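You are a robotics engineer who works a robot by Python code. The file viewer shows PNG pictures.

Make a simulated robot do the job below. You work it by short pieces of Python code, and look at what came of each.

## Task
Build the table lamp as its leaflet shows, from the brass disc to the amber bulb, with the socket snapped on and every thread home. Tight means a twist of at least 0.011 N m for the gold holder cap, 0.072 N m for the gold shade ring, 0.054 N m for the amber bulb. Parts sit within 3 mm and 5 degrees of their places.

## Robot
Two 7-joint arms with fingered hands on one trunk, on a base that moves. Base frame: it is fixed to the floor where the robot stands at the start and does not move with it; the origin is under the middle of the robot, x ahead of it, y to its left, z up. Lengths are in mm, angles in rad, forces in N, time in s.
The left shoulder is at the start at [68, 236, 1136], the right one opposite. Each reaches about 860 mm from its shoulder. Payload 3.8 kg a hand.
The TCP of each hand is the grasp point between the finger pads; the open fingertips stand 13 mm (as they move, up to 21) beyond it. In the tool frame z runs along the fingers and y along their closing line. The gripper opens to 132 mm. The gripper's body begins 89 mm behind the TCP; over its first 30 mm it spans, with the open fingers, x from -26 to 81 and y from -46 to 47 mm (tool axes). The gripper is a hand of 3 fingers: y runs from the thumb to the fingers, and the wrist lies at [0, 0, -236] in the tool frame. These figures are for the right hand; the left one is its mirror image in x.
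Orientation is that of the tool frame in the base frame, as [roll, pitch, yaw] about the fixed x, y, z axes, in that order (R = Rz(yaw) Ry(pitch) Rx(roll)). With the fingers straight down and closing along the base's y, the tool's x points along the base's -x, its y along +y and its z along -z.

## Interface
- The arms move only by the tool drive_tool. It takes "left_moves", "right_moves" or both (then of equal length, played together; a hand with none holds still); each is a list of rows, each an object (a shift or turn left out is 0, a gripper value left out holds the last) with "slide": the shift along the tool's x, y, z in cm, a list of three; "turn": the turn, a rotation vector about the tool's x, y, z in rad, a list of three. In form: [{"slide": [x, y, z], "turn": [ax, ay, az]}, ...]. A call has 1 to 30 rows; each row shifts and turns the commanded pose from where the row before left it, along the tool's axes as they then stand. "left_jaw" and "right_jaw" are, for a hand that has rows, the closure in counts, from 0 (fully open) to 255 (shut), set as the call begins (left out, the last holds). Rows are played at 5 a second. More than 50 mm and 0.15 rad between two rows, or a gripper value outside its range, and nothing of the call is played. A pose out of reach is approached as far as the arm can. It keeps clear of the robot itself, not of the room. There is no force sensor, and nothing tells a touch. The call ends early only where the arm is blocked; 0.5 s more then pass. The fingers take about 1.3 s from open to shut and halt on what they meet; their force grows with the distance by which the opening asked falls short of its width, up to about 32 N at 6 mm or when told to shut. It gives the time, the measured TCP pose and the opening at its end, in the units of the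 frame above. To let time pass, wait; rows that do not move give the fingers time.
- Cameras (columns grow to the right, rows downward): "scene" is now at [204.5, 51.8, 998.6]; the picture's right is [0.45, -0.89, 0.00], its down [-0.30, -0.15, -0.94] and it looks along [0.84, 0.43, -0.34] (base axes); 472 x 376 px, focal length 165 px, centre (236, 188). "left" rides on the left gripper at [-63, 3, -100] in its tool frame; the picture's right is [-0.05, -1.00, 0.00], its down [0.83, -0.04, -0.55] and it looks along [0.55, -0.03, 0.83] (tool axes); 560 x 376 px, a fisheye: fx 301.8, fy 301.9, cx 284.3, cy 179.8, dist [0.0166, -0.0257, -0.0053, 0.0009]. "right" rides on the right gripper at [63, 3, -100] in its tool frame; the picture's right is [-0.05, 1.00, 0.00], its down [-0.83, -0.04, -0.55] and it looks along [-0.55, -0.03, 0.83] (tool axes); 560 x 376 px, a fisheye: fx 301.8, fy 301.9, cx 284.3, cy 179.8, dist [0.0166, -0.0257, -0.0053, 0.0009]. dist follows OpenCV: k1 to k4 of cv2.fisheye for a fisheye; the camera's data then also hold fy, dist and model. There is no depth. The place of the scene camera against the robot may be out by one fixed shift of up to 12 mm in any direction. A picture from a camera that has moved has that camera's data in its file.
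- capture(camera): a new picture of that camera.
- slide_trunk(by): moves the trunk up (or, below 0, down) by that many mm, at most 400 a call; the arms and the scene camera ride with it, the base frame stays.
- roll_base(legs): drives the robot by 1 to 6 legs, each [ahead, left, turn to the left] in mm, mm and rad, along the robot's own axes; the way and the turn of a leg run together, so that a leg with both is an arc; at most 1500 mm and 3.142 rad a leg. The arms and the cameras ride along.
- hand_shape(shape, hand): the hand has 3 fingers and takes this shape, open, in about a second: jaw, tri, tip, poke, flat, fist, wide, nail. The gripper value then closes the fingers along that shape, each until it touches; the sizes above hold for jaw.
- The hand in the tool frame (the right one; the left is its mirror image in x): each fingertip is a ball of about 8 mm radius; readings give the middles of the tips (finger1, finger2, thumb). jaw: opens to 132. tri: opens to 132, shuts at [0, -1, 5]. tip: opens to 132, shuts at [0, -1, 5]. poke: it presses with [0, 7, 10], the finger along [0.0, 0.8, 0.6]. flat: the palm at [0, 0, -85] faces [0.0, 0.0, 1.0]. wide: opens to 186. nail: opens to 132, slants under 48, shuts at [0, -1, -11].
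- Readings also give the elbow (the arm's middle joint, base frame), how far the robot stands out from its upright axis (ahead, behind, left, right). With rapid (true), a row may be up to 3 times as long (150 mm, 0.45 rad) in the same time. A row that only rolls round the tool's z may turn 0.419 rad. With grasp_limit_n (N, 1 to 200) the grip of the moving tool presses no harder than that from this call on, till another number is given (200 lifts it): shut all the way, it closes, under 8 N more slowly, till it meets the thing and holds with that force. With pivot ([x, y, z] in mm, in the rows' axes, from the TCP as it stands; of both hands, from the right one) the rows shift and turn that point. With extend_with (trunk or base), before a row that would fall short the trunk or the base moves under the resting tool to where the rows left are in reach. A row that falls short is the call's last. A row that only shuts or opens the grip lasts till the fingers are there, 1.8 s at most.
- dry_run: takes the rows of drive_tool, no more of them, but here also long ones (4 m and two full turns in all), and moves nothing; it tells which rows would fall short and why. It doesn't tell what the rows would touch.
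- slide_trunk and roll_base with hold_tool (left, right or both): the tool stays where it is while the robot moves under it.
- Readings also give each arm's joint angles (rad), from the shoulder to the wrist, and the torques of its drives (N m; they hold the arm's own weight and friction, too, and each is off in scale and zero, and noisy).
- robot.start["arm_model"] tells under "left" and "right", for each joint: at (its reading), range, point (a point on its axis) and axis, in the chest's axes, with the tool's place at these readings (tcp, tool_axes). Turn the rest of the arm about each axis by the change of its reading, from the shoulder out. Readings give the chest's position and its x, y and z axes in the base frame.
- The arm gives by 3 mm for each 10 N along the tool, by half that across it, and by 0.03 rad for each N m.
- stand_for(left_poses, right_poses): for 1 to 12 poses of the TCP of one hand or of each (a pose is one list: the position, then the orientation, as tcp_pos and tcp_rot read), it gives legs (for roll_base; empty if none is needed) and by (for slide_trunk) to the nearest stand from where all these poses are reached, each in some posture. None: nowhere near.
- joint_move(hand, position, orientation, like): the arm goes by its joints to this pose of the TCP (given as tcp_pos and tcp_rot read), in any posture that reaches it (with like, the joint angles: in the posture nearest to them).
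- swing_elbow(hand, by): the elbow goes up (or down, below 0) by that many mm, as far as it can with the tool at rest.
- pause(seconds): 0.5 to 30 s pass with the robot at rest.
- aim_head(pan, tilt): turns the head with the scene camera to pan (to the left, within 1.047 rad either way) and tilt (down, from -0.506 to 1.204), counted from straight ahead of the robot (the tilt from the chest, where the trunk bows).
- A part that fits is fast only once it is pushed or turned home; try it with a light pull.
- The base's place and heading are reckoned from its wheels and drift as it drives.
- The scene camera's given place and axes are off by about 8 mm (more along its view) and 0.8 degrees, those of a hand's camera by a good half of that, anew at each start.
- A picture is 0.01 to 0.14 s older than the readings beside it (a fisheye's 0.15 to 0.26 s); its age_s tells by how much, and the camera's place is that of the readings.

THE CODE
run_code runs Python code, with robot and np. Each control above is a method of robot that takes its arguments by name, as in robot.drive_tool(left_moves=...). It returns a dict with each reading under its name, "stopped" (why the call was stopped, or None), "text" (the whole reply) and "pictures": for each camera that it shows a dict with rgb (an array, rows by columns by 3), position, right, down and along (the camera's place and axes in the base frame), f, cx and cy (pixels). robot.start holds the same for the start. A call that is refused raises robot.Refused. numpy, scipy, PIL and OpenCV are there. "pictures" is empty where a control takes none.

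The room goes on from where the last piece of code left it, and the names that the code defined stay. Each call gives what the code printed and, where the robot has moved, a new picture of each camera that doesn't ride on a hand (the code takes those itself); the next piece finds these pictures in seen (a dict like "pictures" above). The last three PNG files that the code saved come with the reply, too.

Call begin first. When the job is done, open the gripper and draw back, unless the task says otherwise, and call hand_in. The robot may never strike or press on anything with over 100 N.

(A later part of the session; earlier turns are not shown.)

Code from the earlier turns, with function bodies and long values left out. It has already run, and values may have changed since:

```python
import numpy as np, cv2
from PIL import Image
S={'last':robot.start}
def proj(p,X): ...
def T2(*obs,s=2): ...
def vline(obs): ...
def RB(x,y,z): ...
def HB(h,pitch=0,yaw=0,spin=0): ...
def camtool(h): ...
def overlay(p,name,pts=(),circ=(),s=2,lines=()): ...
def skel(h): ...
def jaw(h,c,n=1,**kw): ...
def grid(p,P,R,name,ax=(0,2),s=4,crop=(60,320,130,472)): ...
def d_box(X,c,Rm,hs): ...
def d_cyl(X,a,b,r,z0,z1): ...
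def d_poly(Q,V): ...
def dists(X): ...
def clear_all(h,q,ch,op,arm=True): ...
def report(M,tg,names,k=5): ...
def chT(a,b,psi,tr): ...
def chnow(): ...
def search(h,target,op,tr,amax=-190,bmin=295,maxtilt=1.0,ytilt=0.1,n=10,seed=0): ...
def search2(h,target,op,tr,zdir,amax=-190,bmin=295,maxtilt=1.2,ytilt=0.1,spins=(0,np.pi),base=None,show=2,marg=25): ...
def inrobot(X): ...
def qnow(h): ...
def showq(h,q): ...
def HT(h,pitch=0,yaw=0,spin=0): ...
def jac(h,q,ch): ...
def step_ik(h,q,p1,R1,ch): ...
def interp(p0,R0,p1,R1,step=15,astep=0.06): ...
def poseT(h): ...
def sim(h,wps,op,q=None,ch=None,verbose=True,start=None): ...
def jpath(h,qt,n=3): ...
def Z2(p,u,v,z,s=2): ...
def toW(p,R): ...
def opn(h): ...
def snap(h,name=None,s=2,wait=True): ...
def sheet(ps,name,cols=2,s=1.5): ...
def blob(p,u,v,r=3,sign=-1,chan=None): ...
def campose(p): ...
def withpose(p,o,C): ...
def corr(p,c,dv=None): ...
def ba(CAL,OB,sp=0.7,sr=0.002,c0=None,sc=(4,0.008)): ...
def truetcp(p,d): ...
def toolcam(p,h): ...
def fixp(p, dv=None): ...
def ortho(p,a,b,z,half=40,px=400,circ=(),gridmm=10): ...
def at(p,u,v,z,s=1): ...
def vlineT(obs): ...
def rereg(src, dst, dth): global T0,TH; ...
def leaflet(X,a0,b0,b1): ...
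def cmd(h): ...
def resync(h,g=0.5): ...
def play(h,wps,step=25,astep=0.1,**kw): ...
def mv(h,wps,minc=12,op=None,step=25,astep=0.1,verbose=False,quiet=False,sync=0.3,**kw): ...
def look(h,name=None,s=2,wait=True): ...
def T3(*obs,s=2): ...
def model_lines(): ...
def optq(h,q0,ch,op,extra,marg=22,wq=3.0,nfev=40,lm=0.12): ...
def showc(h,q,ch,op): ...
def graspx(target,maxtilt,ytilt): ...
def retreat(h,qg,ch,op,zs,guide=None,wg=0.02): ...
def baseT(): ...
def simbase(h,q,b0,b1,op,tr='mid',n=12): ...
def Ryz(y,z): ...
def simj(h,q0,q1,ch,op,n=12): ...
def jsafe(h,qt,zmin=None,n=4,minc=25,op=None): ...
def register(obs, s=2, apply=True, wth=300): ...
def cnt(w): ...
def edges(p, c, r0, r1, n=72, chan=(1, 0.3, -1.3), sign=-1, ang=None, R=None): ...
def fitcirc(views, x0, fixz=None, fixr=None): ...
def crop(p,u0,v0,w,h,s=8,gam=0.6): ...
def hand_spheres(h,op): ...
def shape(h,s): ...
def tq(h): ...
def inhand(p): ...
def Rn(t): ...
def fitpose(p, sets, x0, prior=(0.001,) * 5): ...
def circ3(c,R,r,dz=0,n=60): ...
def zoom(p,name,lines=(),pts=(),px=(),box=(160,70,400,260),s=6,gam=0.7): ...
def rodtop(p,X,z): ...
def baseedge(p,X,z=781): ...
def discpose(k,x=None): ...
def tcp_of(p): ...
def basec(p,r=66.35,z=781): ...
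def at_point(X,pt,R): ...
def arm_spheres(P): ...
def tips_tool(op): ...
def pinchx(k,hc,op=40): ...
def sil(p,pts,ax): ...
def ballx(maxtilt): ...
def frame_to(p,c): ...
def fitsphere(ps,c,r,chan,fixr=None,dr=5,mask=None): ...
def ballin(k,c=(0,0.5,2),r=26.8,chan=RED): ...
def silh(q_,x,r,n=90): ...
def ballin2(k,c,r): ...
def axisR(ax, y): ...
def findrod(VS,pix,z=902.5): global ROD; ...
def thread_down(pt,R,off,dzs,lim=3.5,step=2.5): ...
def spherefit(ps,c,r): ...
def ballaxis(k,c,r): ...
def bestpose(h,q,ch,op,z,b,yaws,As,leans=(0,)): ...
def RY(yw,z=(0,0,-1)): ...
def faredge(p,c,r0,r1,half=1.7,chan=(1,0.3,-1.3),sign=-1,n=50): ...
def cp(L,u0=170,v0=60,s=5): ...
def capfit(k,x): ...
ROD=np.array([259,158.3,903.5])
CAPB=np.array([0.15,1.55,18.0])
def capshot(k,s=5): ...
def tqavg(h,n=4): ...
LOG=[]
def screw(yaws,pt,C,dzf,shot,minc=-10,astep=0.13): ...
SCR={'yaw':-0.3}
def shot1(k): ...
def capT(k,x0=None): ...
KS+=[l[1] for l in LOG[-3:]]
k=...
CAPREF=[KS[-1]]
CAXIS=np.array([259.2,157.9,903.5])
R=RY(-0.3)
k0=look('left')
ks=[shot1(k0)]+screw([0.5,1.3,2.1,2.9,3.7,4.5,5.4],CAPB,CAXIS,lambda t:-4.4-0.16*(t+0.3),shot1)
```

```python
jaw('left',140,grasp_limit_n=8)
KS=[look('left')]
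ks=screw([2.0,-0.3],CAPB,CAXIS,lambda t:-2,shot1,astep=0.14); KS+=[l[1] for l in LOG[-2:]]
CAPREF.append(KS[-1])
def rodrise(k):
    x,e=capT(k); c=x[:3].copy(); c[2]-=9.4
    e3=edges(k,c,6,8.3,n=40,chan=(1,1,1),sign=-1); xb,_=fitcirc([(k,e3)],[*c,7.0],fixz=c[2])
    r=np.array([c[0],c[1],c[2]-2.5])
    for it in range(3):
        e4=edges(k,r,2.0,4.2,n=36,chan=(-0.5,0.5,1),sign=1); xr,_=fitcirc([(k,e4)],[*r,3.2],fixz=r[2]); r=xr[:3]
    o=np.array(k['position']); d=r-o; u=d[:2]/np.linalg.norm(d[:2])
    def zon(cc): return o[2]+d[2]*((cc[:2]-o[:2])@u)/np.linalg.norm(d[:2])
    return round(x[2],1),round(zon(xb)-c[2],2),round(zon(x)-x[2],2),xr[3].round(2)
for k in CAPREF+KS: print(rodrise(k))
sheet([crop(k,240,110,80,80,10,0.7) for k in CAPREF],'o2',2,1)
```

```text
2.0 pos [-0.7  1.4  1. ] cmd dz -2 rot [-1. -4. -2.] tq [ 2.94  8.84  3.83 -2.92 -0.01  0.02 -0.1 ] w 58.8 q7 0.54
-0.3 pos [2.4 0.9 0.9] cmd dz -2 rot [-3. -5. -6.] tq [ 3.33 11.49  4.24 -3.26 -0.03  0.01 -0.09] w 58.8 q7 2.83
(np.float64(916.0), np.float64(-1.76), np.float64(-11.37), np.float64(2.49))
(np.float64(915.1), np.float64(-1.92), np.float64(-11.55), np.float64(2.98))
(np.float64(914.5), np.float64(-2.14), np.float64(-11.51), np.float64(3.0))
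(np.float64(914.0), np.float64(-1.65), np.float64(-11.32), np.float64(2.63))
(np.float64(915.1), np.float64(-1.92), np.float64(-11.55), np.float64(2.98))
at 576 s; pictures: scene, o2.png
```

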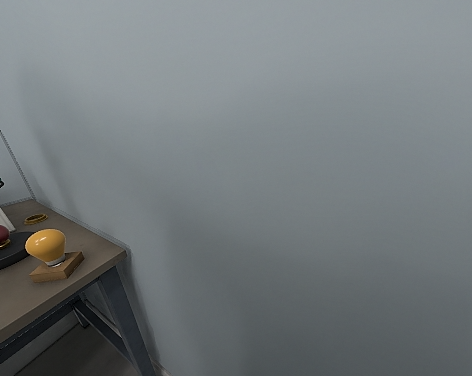

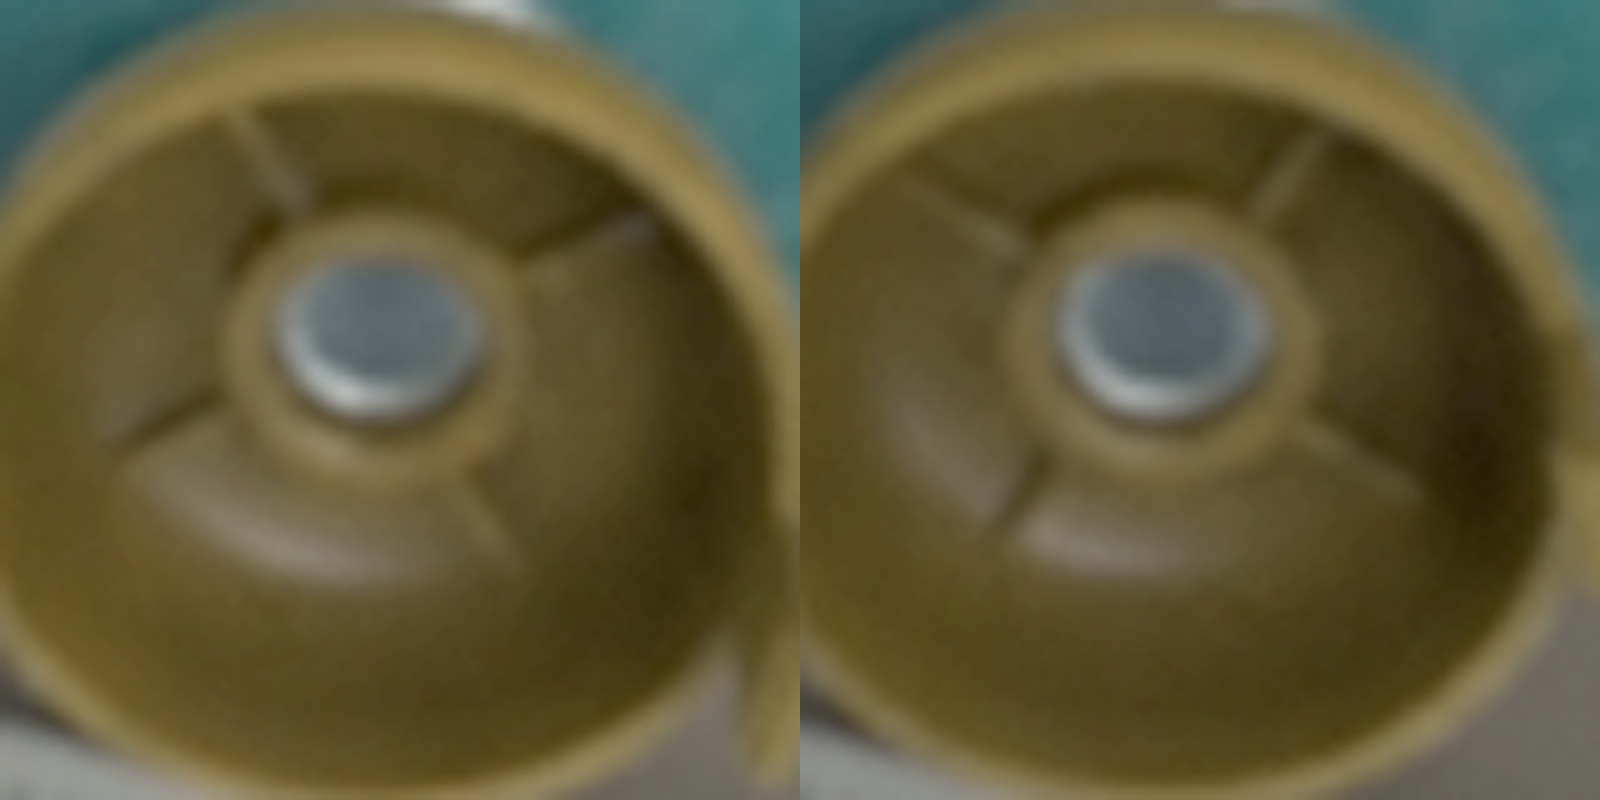

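```python
def stroke(z0,gl,yaws=(0.5,1.3,2.1,2.9,3.7,4.5,5.4),y0=-0.3):
    R=RY(y0); mv('left',[(at_point(CAXIS+[0,0,z0],CAPB,R),R)],step=3,minc=-8,sync=0); SCR['yaw']=y0
    jaw('left',255,n=3,grasp_limit_n=gl); print(S['last']['left_grip_width'],tq('left'))
    k0=look('left')
    ks=[shot1(k0)]+screw(yaws,CAPB,CAXIS,lambda t:z0-0.1-0.16*(t-y0),shot1); sheet(ks,'o2',4,1)
stroke(-5.8,3)
```

```text
left at [258.8 159.3 918.4] err [ 0.2 -0.   2.7] [-3. -5. -6.] w 58.8 q [ 0.95  2.06 -1.63  1.42 -0.93  0.99  2.83] dq 0.01 {'tip-red': 10, 'fin-red': 20} 
29.1 [ 2.6  11.41  3.86 -3.1  -0.13  0.23  0.05]
0.5 pos [ 1.1  0.  -3.4] cmd dz -6.0 rot [-3.  2. -5.] tq [ 1.96  9.11  4.13 -2.7   0.08  0.48 -0.01] w 29.1 q7 2.03
1.3 pos [ 1.4  0.5 -3.6] cmd dz -6.2 rot [-7. -4. -9.] tq [ 2.   10.03  3.41 -2.76 -0.09  0.66 -0.09] w 29.1 q7 1.22
2.1 pos [ 1.4  0.5 -3.7] cmd dz -6.3 rot [ -8.  -4. -11.] tq [ 1.84 10.94  3.19 -3.6  -0.43  0.57  0.  ] w 29.1 q7 0.42
2.9 pos [ 0.5 -0.4 -4.7] cmd dz -6.4 rot [ 0. -3. -6.] tq [ 2.95  8.64  4.16 -3.14 -0.23  0.12  0.01] w 29.1 q7 -0.35
3.7 pos [-0.6  0.3 -2.9] cmd dz -6.5 rot [ -1.  -1. -11.] tq [ 2.89 10.1   4.3  -3.99 -0.45 -0.2  -0.03] w 29.1 q7 -1.16
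4.5 pos [-1.1  0.4 -3.7] cmd dz -6.7 rot [-0. -5. -7.] tq [ 2.1   7.31  4.19 -3.08 -0.16  0.35 -0.05] w 29.1 q7 -1.93
5.4 pos [-0.5  1.4 -4.4] cmd dz -6.8 rot [-3. -9. -8.] tq [ 2.65  7.61  3.87 -3.45 -0.29  0.1  -0.04] w 29.1 q7 -2.83
at 595 s; pictures: scene, o2.png
```

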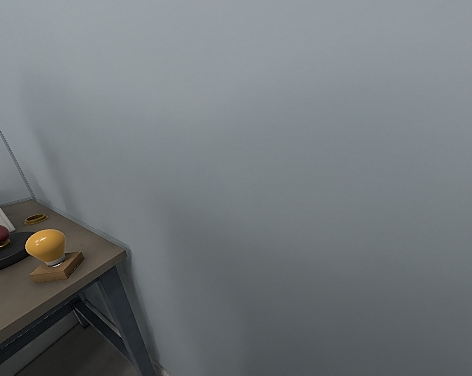

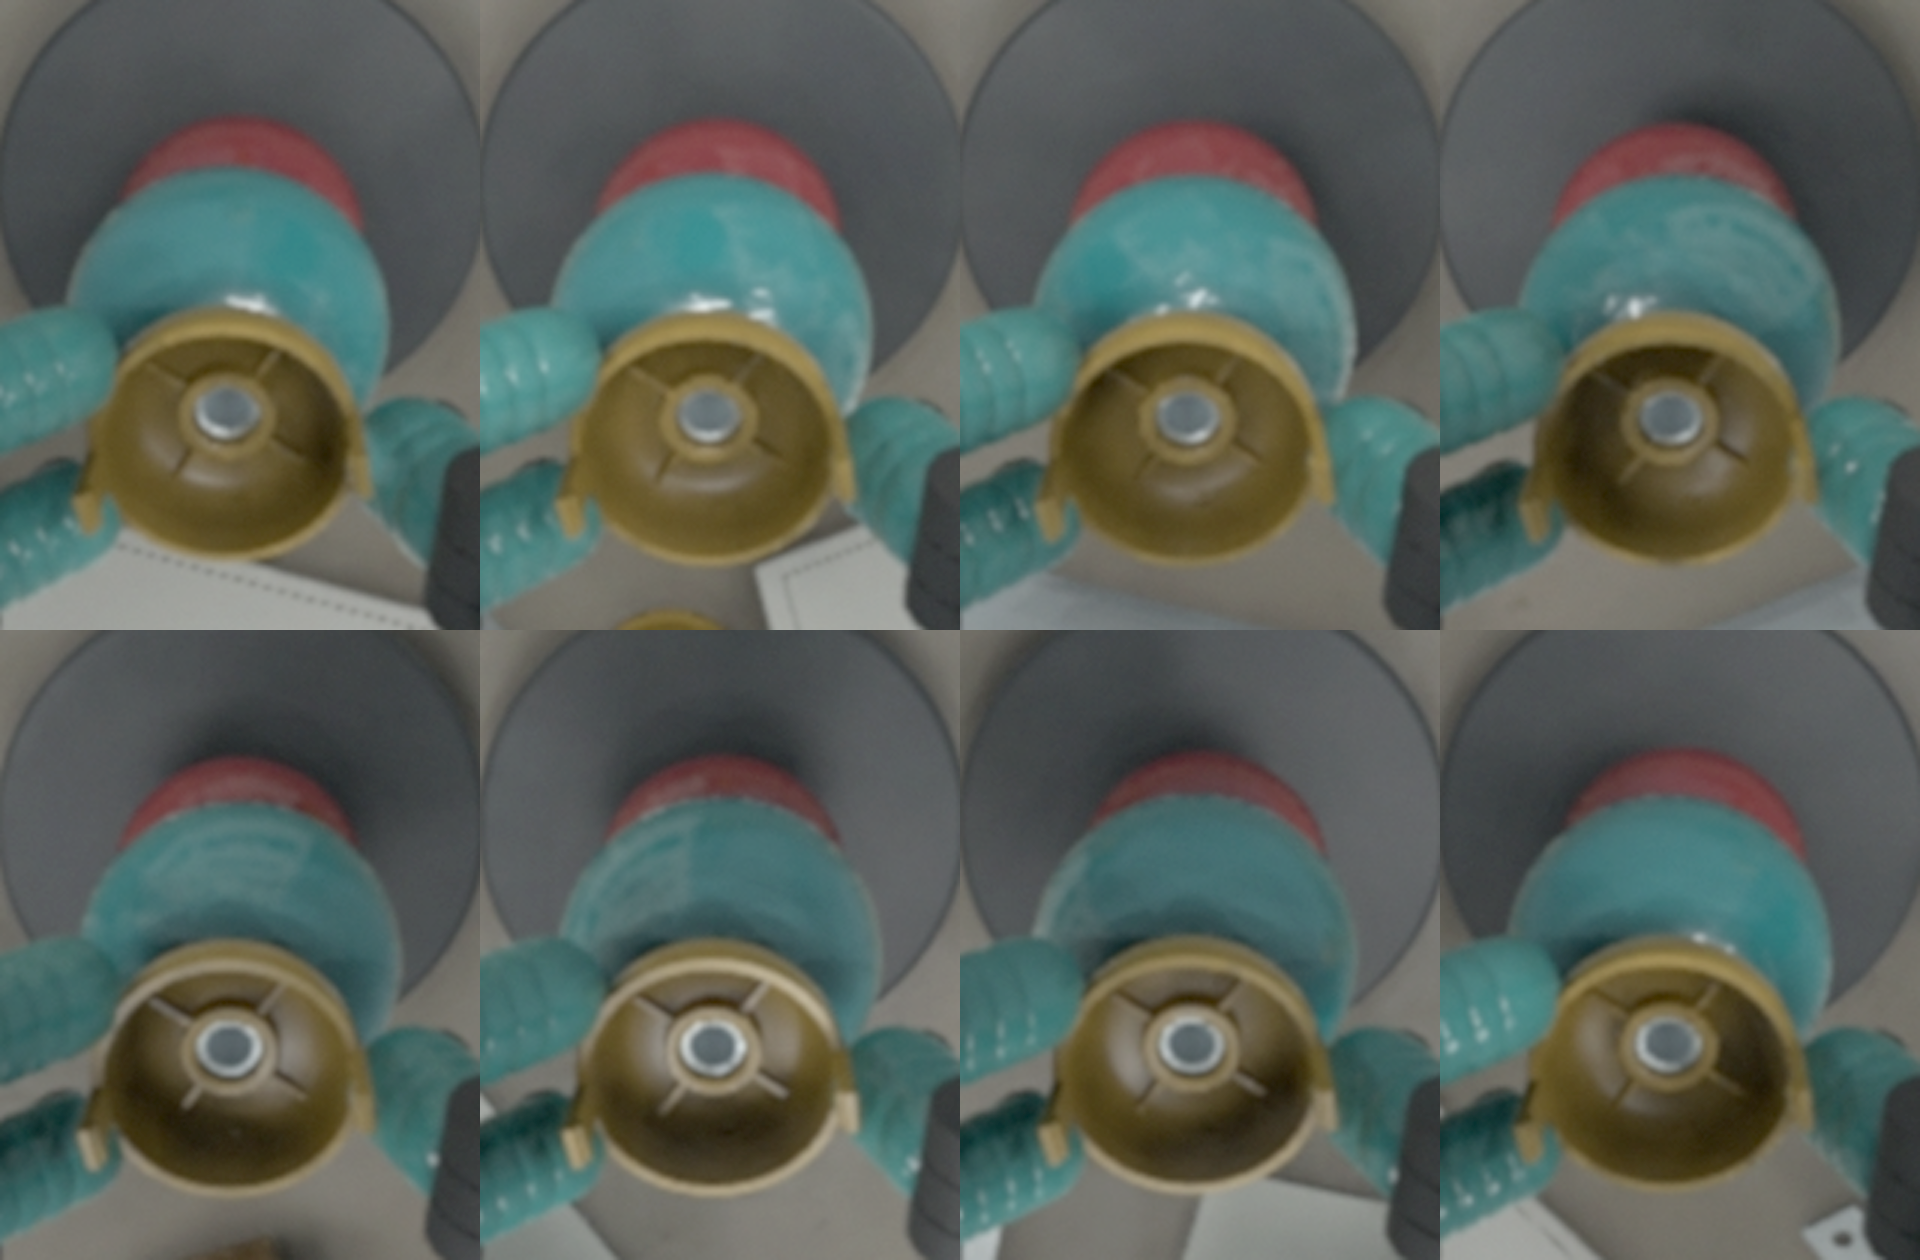

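```python
def back(y0=-0.3):
    jaw('left',140,grasp_limit_n=8); er=[]
    KS=[look('left')]
    for y in [3.5,1.5,y0]:
        if y>=SCR['yaw']: continue
        screw([y],CAPB,CAXIS,lambda t:-3,shot1,astep=0.14); KS.append(LOG[-1][1]); resync('left',0.4)
    return KS
KS=back(); CAPREF.append(KS[-1])
for k in KS: print(rodrise(k))
sheet([crop(k,240,110,80,80,8,0.7) for k in CAPREF],'o2',3,1)
```

```text
3.5 pos [-0.6  1.3  0.1] cmd dz -3 rot [ 0. -1. -8.] tq [ 2.97  8.69  4.02 -2.97 -0.03 -0.01 -0.13] w 58.5 q7 -0.95
1.5 pos [ 0.1 -0.1 -1.3] cmd dz -3 rot [ 1.  1. -2.] tq [ 3.2   9.92  4.32 -3.45  0.06  0.03 -0.1 ] w 58.5 q7 1.04
-0.3 pos [ 0.1  0.4 -3. ] cmd dz -3 rot [ 1. -6.  3.] tq [ 3.47 10.1   4.28 -2.42  0.03  0.03 -0.04] w 58.5 q7 2.84
(np.float64(915.1), np.float64(-1.55), np.float64(-10.8), np.float64(3.07))
(np.float64(914.4), np.float64(-1.83), np.float64(-10.61), np.float64(3.17))
(np.float64(913.1), np.float64(-1.08), np.float64(-10.66), np.float64(3.04))
(np.float64(912.9), np.float64(-1.01), np.float64(-10.7), np.float64(3.03))
at 608 s; pictures: scene, o2.png
```

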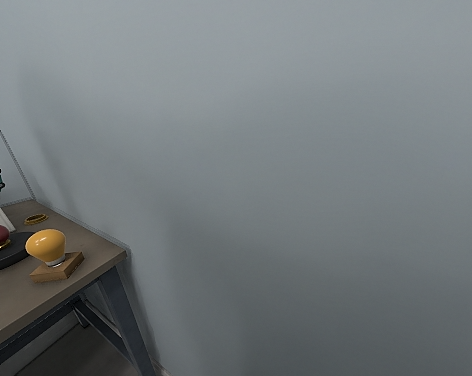

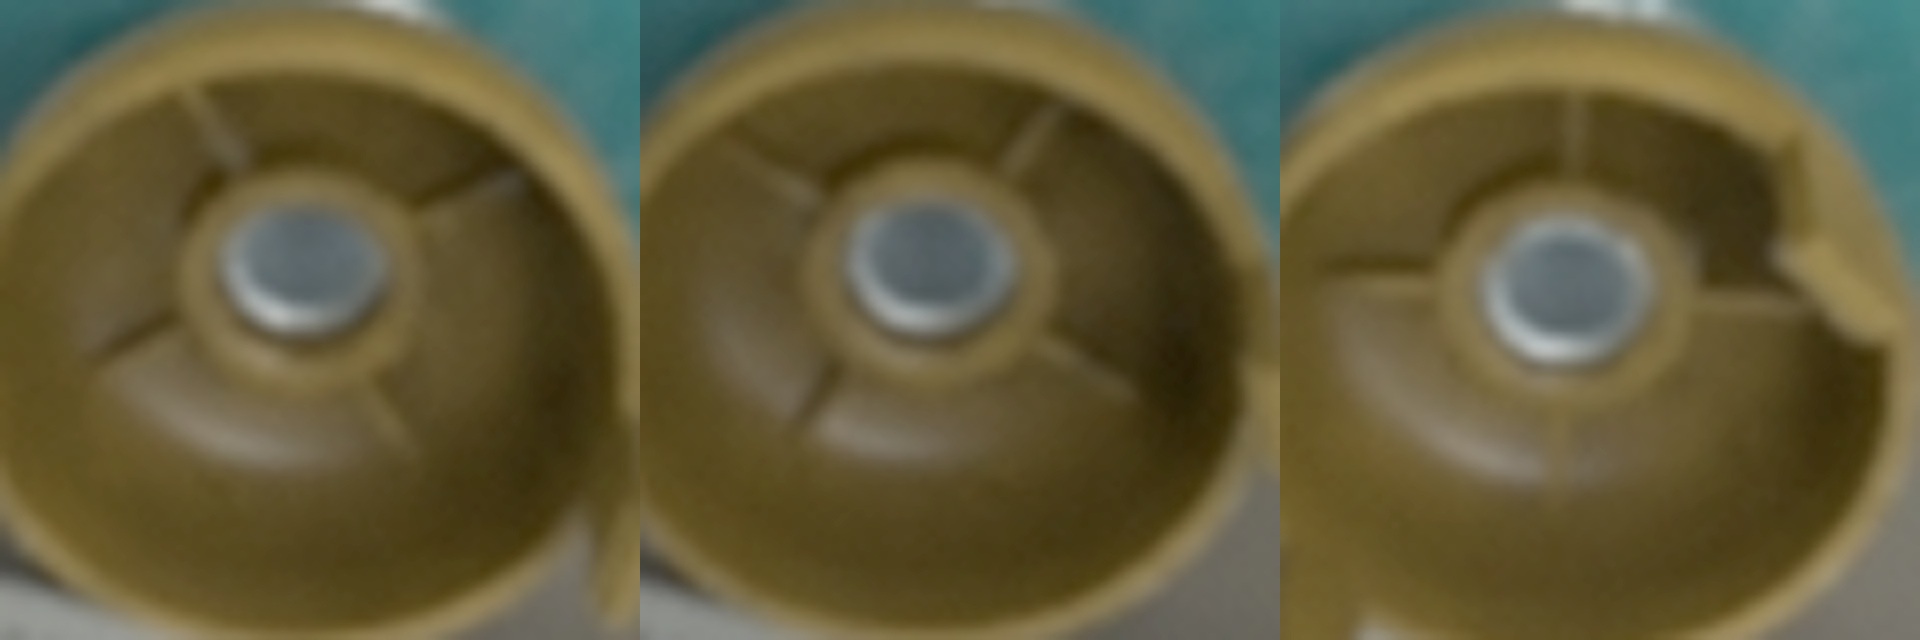

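```python
from scipy.ndimage import gaussian_filter
def basetex(ks,px=300,half=75):
    acc=np.zeros((px,px)); n=np.zeros((px,px))
    t=(np.arange(px)+.5)/px*2*half-half
    for k in ks:
        c,_=basec(k); A,B=np.meshgrid(c[0]-t,c[1]-t,indexing='ij')
        uv=proj(k,np.stack([A.ravel(),B.ravel(),np.full(A.size,781.)],1)).reshape(px,px,2).astype(np.float32)
        im=cv2.remap(k['rgb'].astype(np.float32),uv[...,0],uv[...,1],cv2.INTER_LINEAR,borderValue=(255,0,0))
        m=(im.max(2)-im.min(2)<14)&(np.hypot(A-c[0],B-c[1])<62)
        m=cv2.erode(m.astype(np.uint8),np.ones((9,9)))>0; g=np.log(im.mean(2)+1)
        lo=gaussian_filter(g*m,22)/np.maximum(gaussian_filter(m*1.,22),1e-3)
        acc+=(g-lo)*m; n+=m
    return acc/np.maximum(n,1),n
L=[l[1] for l in LOG]; print(len(L),[round(l[0],1) for l in LOG])
T=[basetex(L[:15])[0],basetex(L[15:24])[0],basetex(L[24:])[0]]
Image.fromarray(np.hstack([cv2.resize(np.clip(128+gaussian_filter(t,1.5)*2500,0,255).astype(np.uint8),None,fx=2,fy=2) for t in T])).save('o2.png')
```

```text
34 [0.2, 0.7, 1.2, 1.7, 2.2, 2.7, 3.2, 3.7, 4.2, 4.6, 5.0, 5.4, 3.8, 2.0, -0.3, 0.5, 1.3, 2.1, 2.9, 3.7, 4.5, 5.4, 2.0, -0.3, 0.5, 1.3, 2.1, 2.9, 3.7, 4.5, 5.4, 3.5, 1.5, -0.3]
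at 608 s; pictures: o2.png
```

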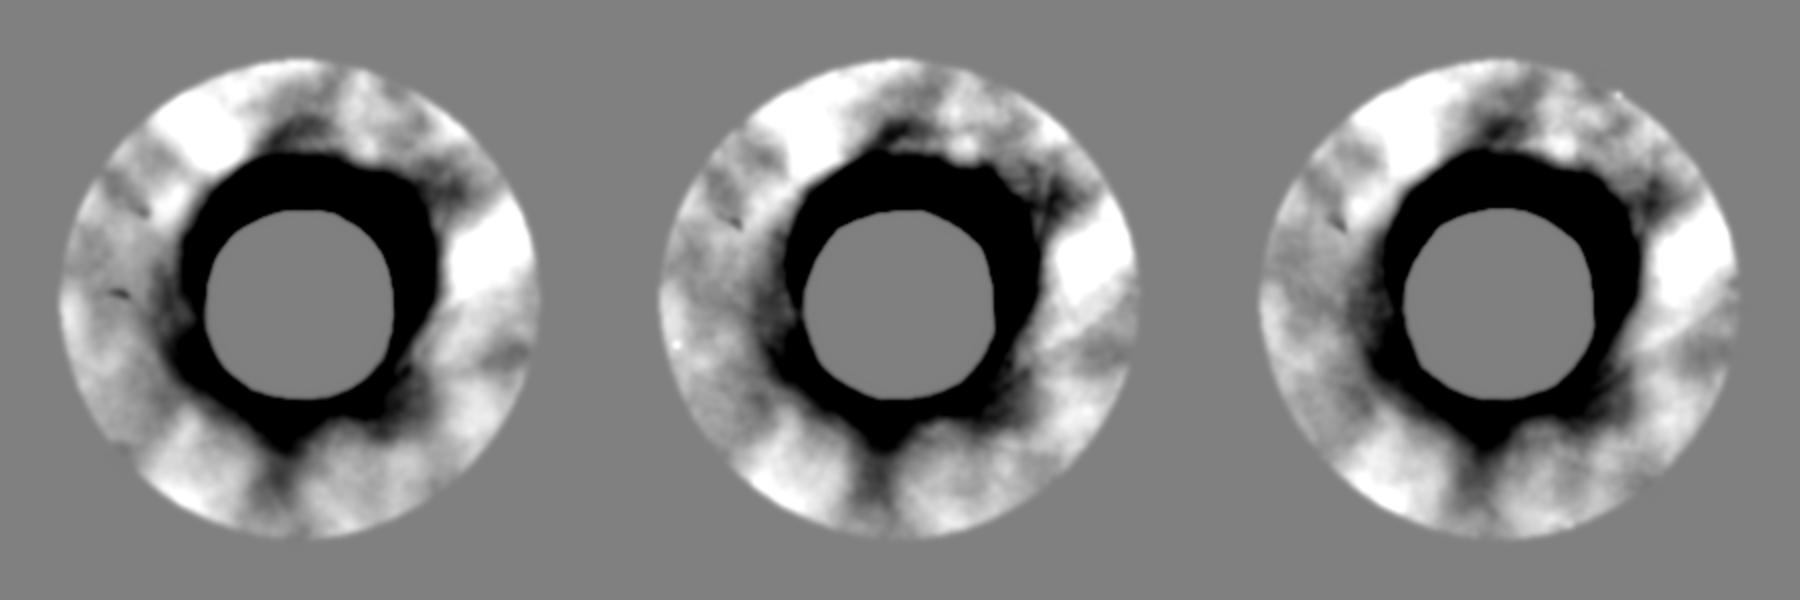

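```python
from scipy.ndimage import map_coordinates
def ribang(k):
    # angle of the cap's ribs in the tool frame (mod 90 deg), from the polar profile
    x,e=capT(k,np.array([ROD[0],ROD[1],914,0,0])); Rq=tcp_of(k)[1]; t0=np.arctan2(Rq[1,0],Rq[0,0])
    t=np.radians(np.arange(0,360,1.)); g=k['rgb'].astype(np.float32).sum(2); pr=0
    for r in np.arange(8.5,12.1,0.5):
        uv=proj(k,np.stack([x[0]+r*np.cos(t),x[1]+r*np.sin(t),0*t+x[2]-10.5],1)); v=map_coordinates(g,[uv[:,1],uv[:,0]],order=3)
        pr=pr+(v-gaussian_filter(v,7,mode='wrap'))
    f=gaussian_filter((pr**2).reshape(4,90).sum(0),3,mode='wrap'); a=f.argmax()
    return a,round((np.degrees(t0)-a)%90)
def stroke2(z0,gl,yaws,y0=-0.3,close=True):
    if close:
        R=RY(y0); mv('left',[(at_point(CAXIS+[0,0,z0],CAPB,R),R)],step=3,minc=-8,sync=0); SCR['yaw']=y0
        jaw('left',255,n=3,grasp_limit_n=gl); print(S['last']['left_grip_width'],tq('left'))
    k0=look('left'); a0=ribang(k0)[1]; ks=[shot1(k0)]; print(a0)
    for y in yaws:
        ks+=screw([y],CAPB,CAXIS,lambda t:z0-0.1-0.16*(t-y0),shot1); a=ribang(LOG[-1][1]); d=(a[1]-a0+45)%90-45; print('   ribs',a,'slip',d)
        if abs(d)>10: break
    sheet(ks[-8:],'o2',4,1)
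stroke2(-5.5,2,np.arange(0.2,5.5,0.52))
```

```text
left at [258.7 159.1 917.8] err [ 0.1 -0.2  1.8] [ 2. -6.  3.] w 58.5 q [ 0.97  2.06 -1.64  1.41 -0.94  1.    2.84] dq 0.01 {'tip-red': 10, 'fin-red': 21} 
30.1 [ 3.51 11.16  4.16 -3.12 -0.02 -0.06 -0.03]
3
0.2 pos [ 0.4  0.5 -4.7] cmd dz -5.7 rot [-3.  1. -3.] tq [ 3.03 10.71  4.18 -3.51  0.02  0.01 -0.05] w 30.2 q7 2.33
   ribs (np.int64(77), 1) slip -2
0.72 pos [ 2.   0.  -4.1] cmd dz -5.8 rot [-1.  2. -2.] tq [ 2.98 10.8   4.06 -2.81  0.03  0.13 -0.03] w 30.2 q7 1.8
   ribs (np.int64(48), 1) slip -2
1.24 pos [ 0.3 -0.3 -5.5] cmd dz -5.8 rot [ 1.  3. -0.] tq [ 2.91  9.16  4.46 -2.53  0.25  0.26 -0.04] w 30.2 q7 1.3
   ribs (np.int64(19), 90) slip -3
1.76 pos [-0.7  1.  -4.6] cmd dz -5.9 rot [-8.  2. -2.] tq [ 3.25 10.29  3.51 -2.7  -0.02  0.63 -0.06] w 30.1 q7 0.77
   ribs (np.int64(79), 0) slip -3
2.28 pos [ 0.3 -0.8 -4.8] cmd dz -6.0 rot [-4. -0. -4.] tq [ 2.79  9.44  3.56 -3.01 -0.12  0.08  0.01] w 30.1 q7 0.26
   ribs (np.int64(50), 89) slip -4
2.8 pos [ 1.  -0.2 -2.8] cmd dz -6.1 rot [-10.  -4.  -6.] tq [ 4.32 11.07  4.68 -3.58  0.05  0.13 -0.02] w 30.0 q7 -0.26
   ribs (np.int64(21), 88) slip -5
3.32 pos [-0.1  0.1 -2.9] cmd dz -6.2 rot [-10.   4.  -2.] tq [ 3.13 10.13  4.47 -3.12  0.    0.2   0.02] w 30.0 q7 -0.78
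   ribs (np.int64(80), 90) slip -3
3.84 pos [-0.3 -0.4 -2.3] cmd dz -6.3 rot [-8.  0. -5.] tq [ 2.82  9.84  3.51 -3.08 -0.18  0.4   0.12] w 30.0 q7 -1.3
   ribs (np.int64(49), 1) slip -2
4.36 pos [ 0.2 -0.2 -4. ] cmd dz -6.3 rot [-5. -3. -5.] tq [ 2.82 10.01  3.73 -3.33 -0.23 -0.18  0.03] w 30.3 q7 -1.82
   ribs (np.int64(17), 3) slip 0
4.88 pos [ 0.2  0.2 -4.3] cmd dz -6.4 rot [-8.  4. -5.] tq [ 3.56  8.61  4.57 -3.17 -0.08 -0.6   0.01] w 30.4 q7 -2.34
   ribs (np.int64(76), 4) slip 1
5.4 pos [ 1.1 -0.7 -4.4] cmd dz -6.5 rot [-6.  1.  0.] tq [ 2.66  7.22  3.25 -2.84 -0.13 -0.14  0.01] w 30.4 q7 -2.85
   ribs (np.int64(47), 4) slip 1
at 630 s; pictures: scene, o2.png
```

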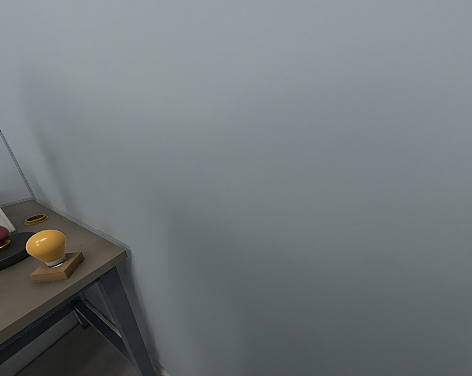

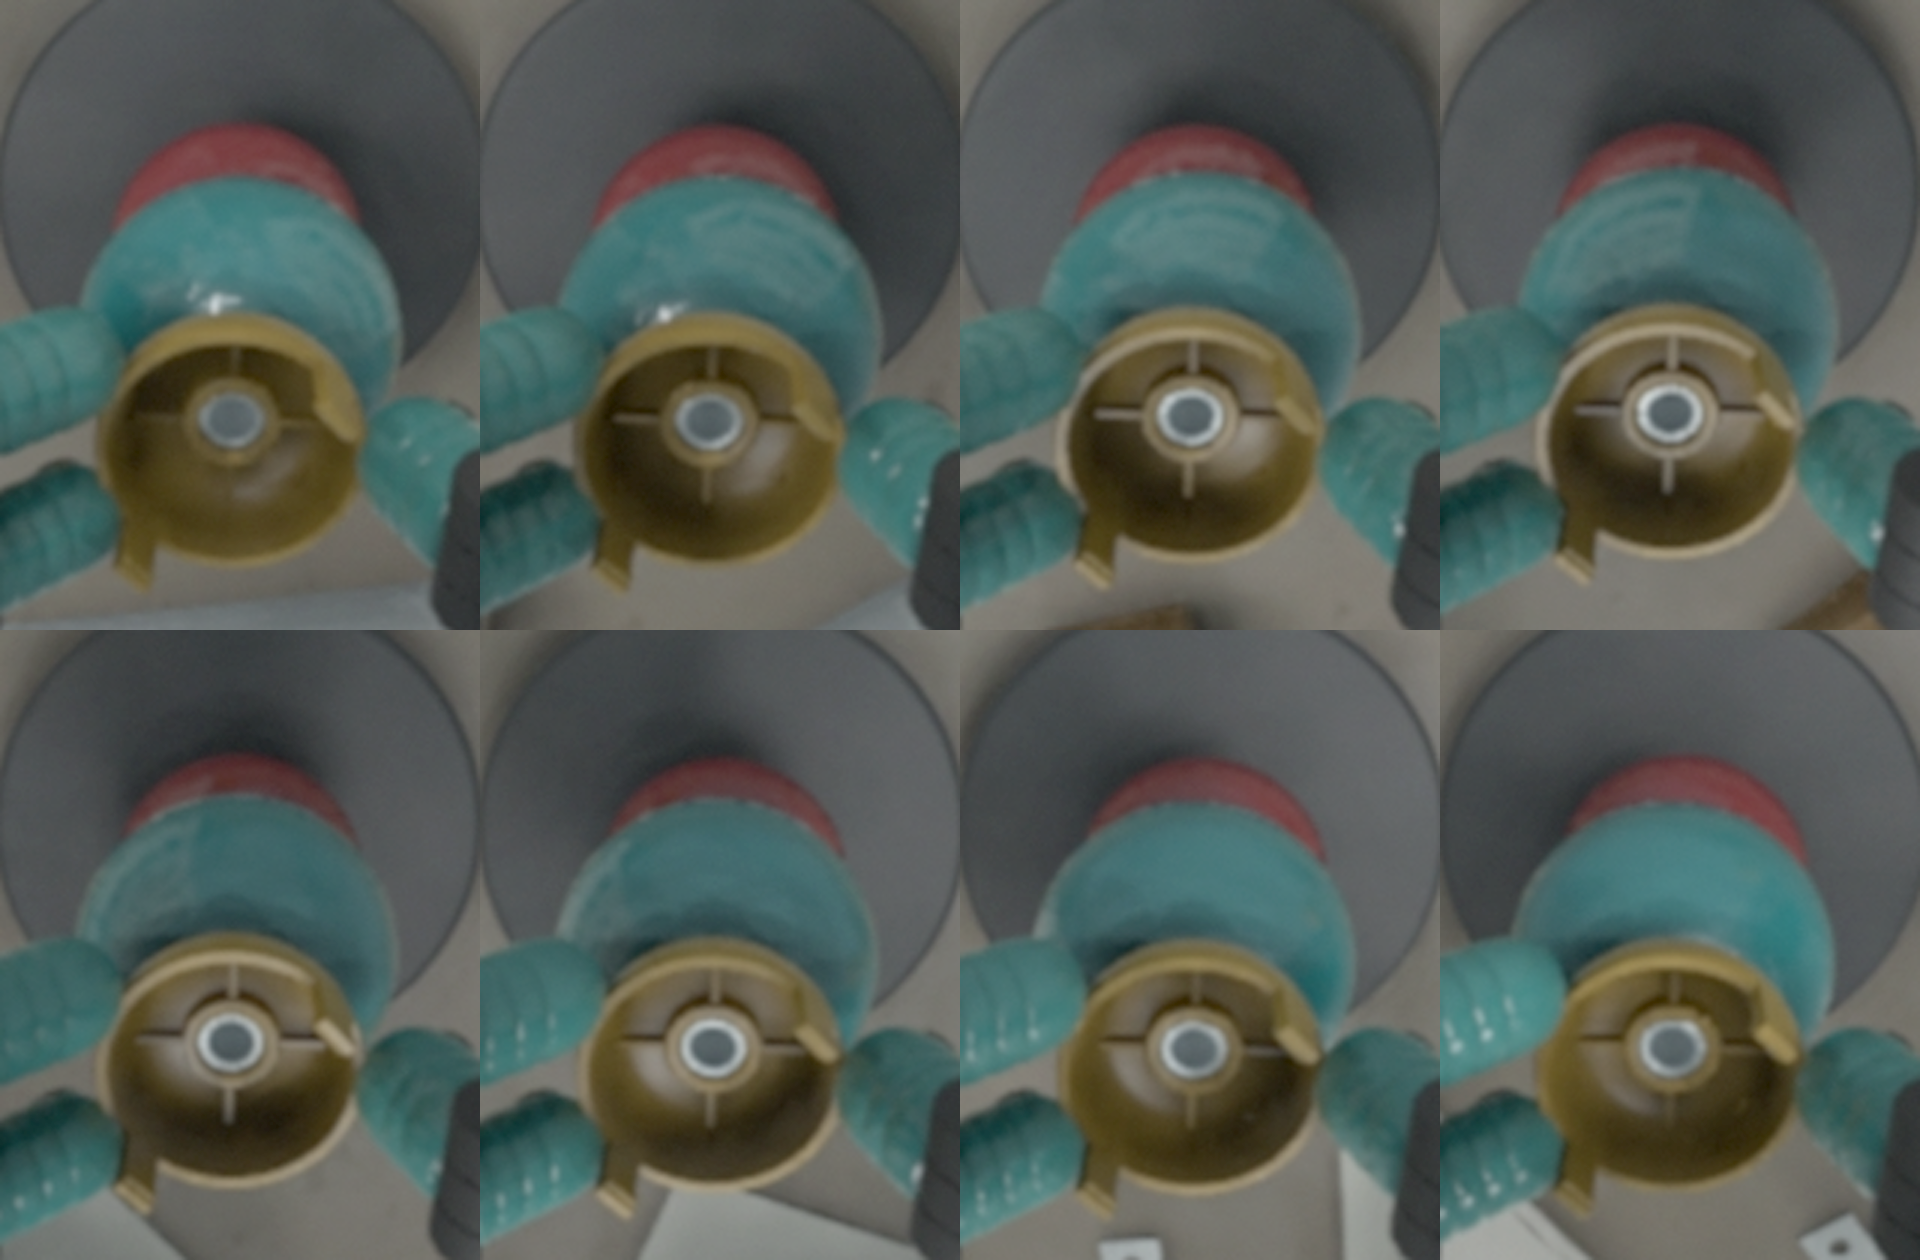

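```python
n0=len(LOG)
KS=back(); CAPREF.append(KS[-1])
for k in KS: print(rodrise(k))
sheet([crop(k,240,110,80,80,6,0.7) for k in CAPREF],'o2',4,1)
def texshow(sets):
    T=[basetex(s)[0] for s in sets]
    Image.fromarray(np.hstack([cv2.resize(np.clip(128+gaussian_filter(t,1.5)*1500,0,255).astype(np.uint8),None,fx=2,fy=2) for t in T])).save('o1.png')
L=[l[1] for l in LOG]
texshow([[L[11]]+L[12:15],[L[30]]+L[31:34],KS])
```

```text
3.5 pos [ 1.1  0.3 -0.8] cmd dz -3 rot [-14.  -3.  -7.] tq [ 3.67 10.94  4.42 -3.17 -0.04 -0.04 -0.06] w 58.1 q7 -0.96
1.5 pos [ 0.2 -1.5 -0.8] cmd dz -3 rot [-5.  3. -1.] tq [ 3.12 11.6   3.96 -2.4  -0.04  0.07 -0.06] w 58.6 q7 1.02
-0.3 pos [ 0.5 -0.6 -1.4] cmd dz -3 rot [-1. -3. -2.] tq [ 3.6  11.86  4.25 -3.12 -0.05  0.02 -0.09] w 58.6 q7 2.83
(np.float64(912.5), np.float64(-0.64), np.float64(-9.88), np.float64(3.2))
(np.float64(913.4), np.float64(-0.79), np.float64(-9.8), np.float64(3.24))
(np.float64(913.1), np.float64(-0.45), np.float64(-10.02), np.float64(3.19))
(np.float64(913.5), np.float64(-0.66), np.float64(-10.16), np.float64(3.23))
at 643 s; pictures: scene, o2.png, o1.png
```

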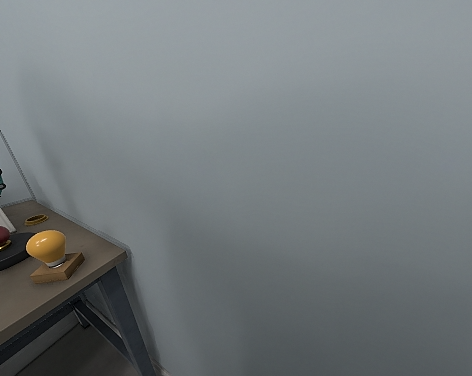

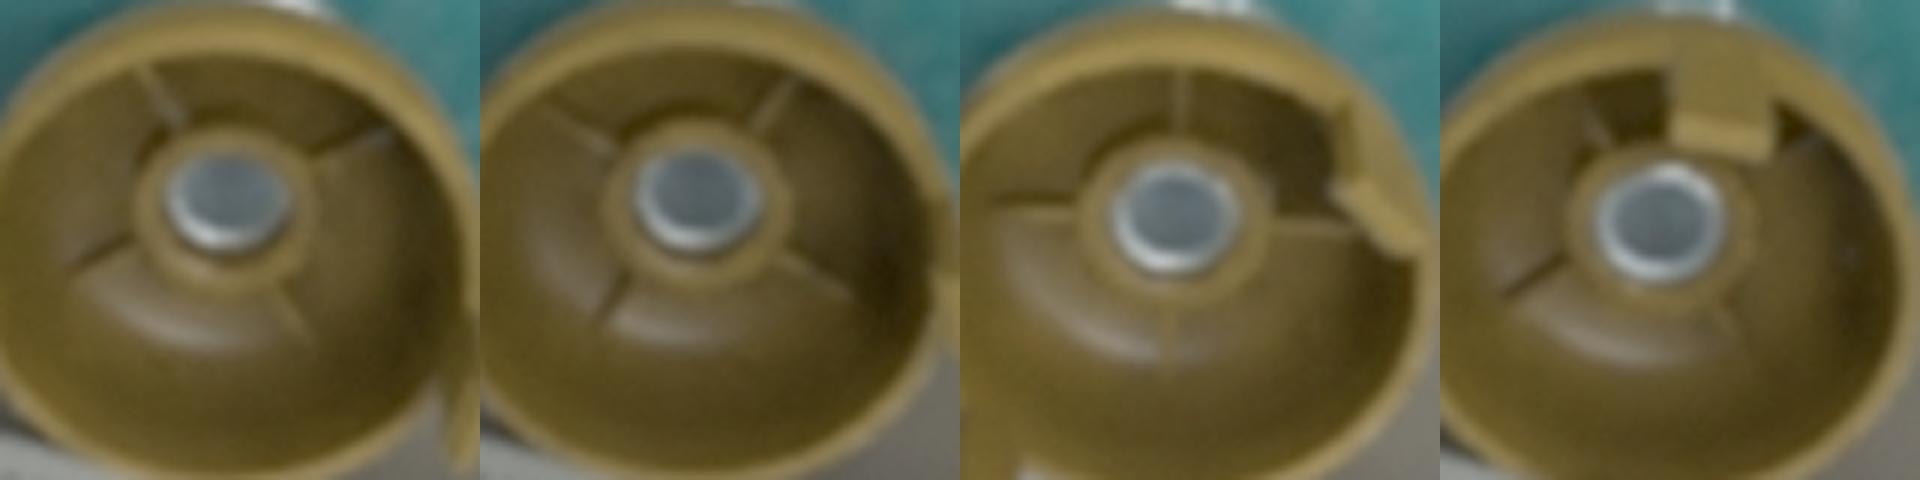

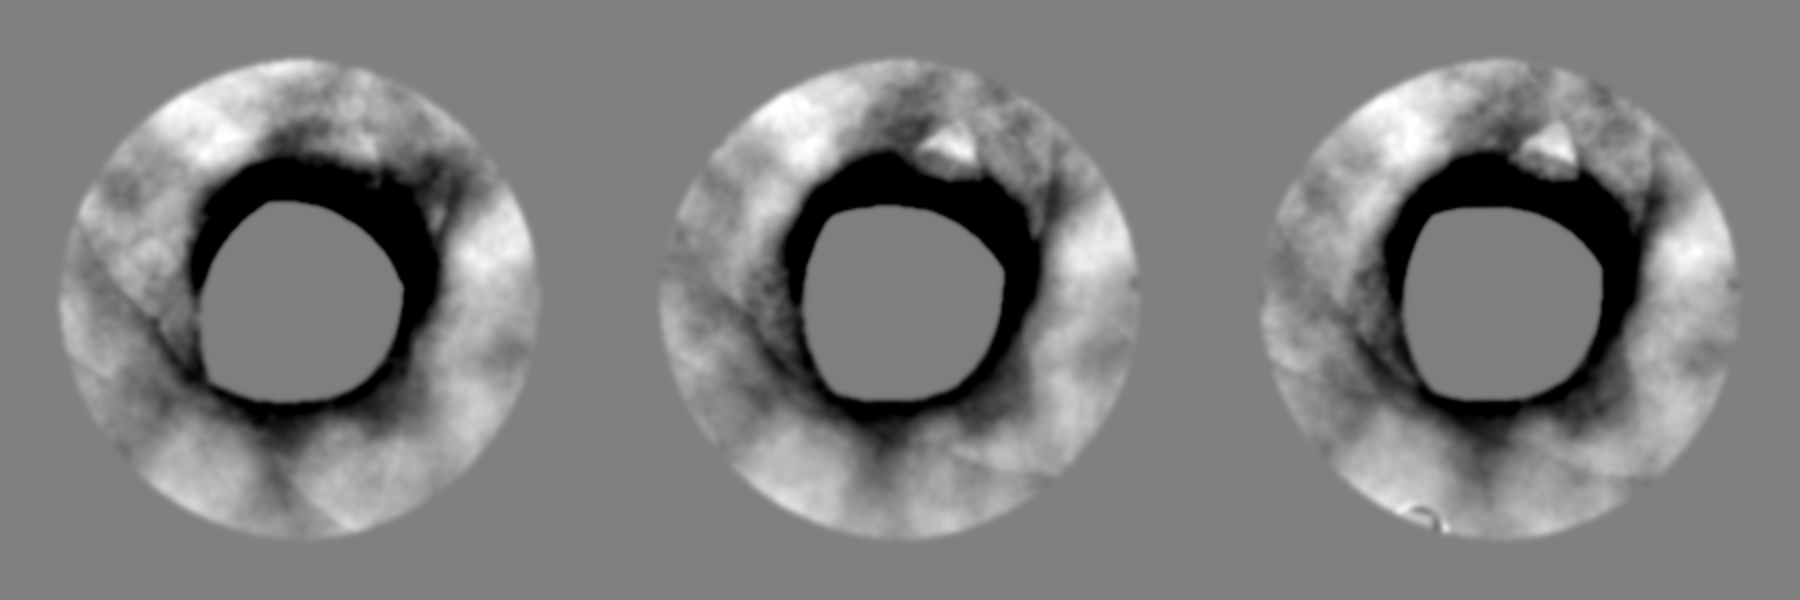

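```python
stroke2(-6.8,2,np.arange(0.2,5.5,0.52))
```

```text
left at [258.5 159.5 915.8] err [-0.1  0.2  1.1] [-1. -3. -2.] w 58.6 q [ 0.85  2.05 -1.55  1.41 -0.91  0.98  2.83] dq 0.01 {'tip-red': 10, 'fin-red': 20} 
28.4 [ 3.25 11.72  3.87 -3.48  0.04  0.   -0.07]
62
0.2 pos [-0.9 -0.1 -6.6] cmd dz -7.0 rot [-1.  1.  1.] tq [ 3.27 11.98  4.35 -3.04  0.07  0.06  0.05] w 29.1 q7 2.33
   ribs (np.int64(17), 62) slip 0
0.72 pos [-0.3  1.2 -6.6] cmd dz -7.1 rot [-3.  1.  2.] tq [ 2.77 11.85  3.55 -2.77 -0.03  0.18  0.01] w 29.1 q7 1.8
   ribs (np.int64(83), 56) slip -6
1.24 pos [ 0.7  0.2 -5.6] cmd dz -7.1 rot [-9. -2. -5.] tq [ 3.98 13.76  5.28 -3.98  0.07 -0.06 -0.02] w 29.4 q7 1.28
   ribs (np.int64(54), 55) slip -7
1.76 pos [ 1.   0.6 -5.7] cmd dz -7.2 rot [-10.   2.  -1.] tq [ 2.72 11.82  3.46 -2.79 -0.05  0.38 -0.03] w 29.1 q7 0.75
   ribs (np.int64(24), 55) slip -7
2.28 pos [ 0.3  1.  -6.6] cmd dz -7.3 rot [-2.  2.  1.] tq [ 3.41 11.59  3.64 -2.76  0.    0.13 -0.02] w 29.4 q7 0.24
   ribs (np.int64(86), 53) slip -9
2.8 pos [ 0.9 -0.1 -6.1] cmd dz -7.4 rot [-9. -0.  4.] tq [ 3.09 11.    3.85 -1.77  0.2   0.52 -0.06] w 29.4 q7 -0.27
   ribs (np.int64(85), 25) slip -37
at 657 s; pictures: scene, o2.png
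```

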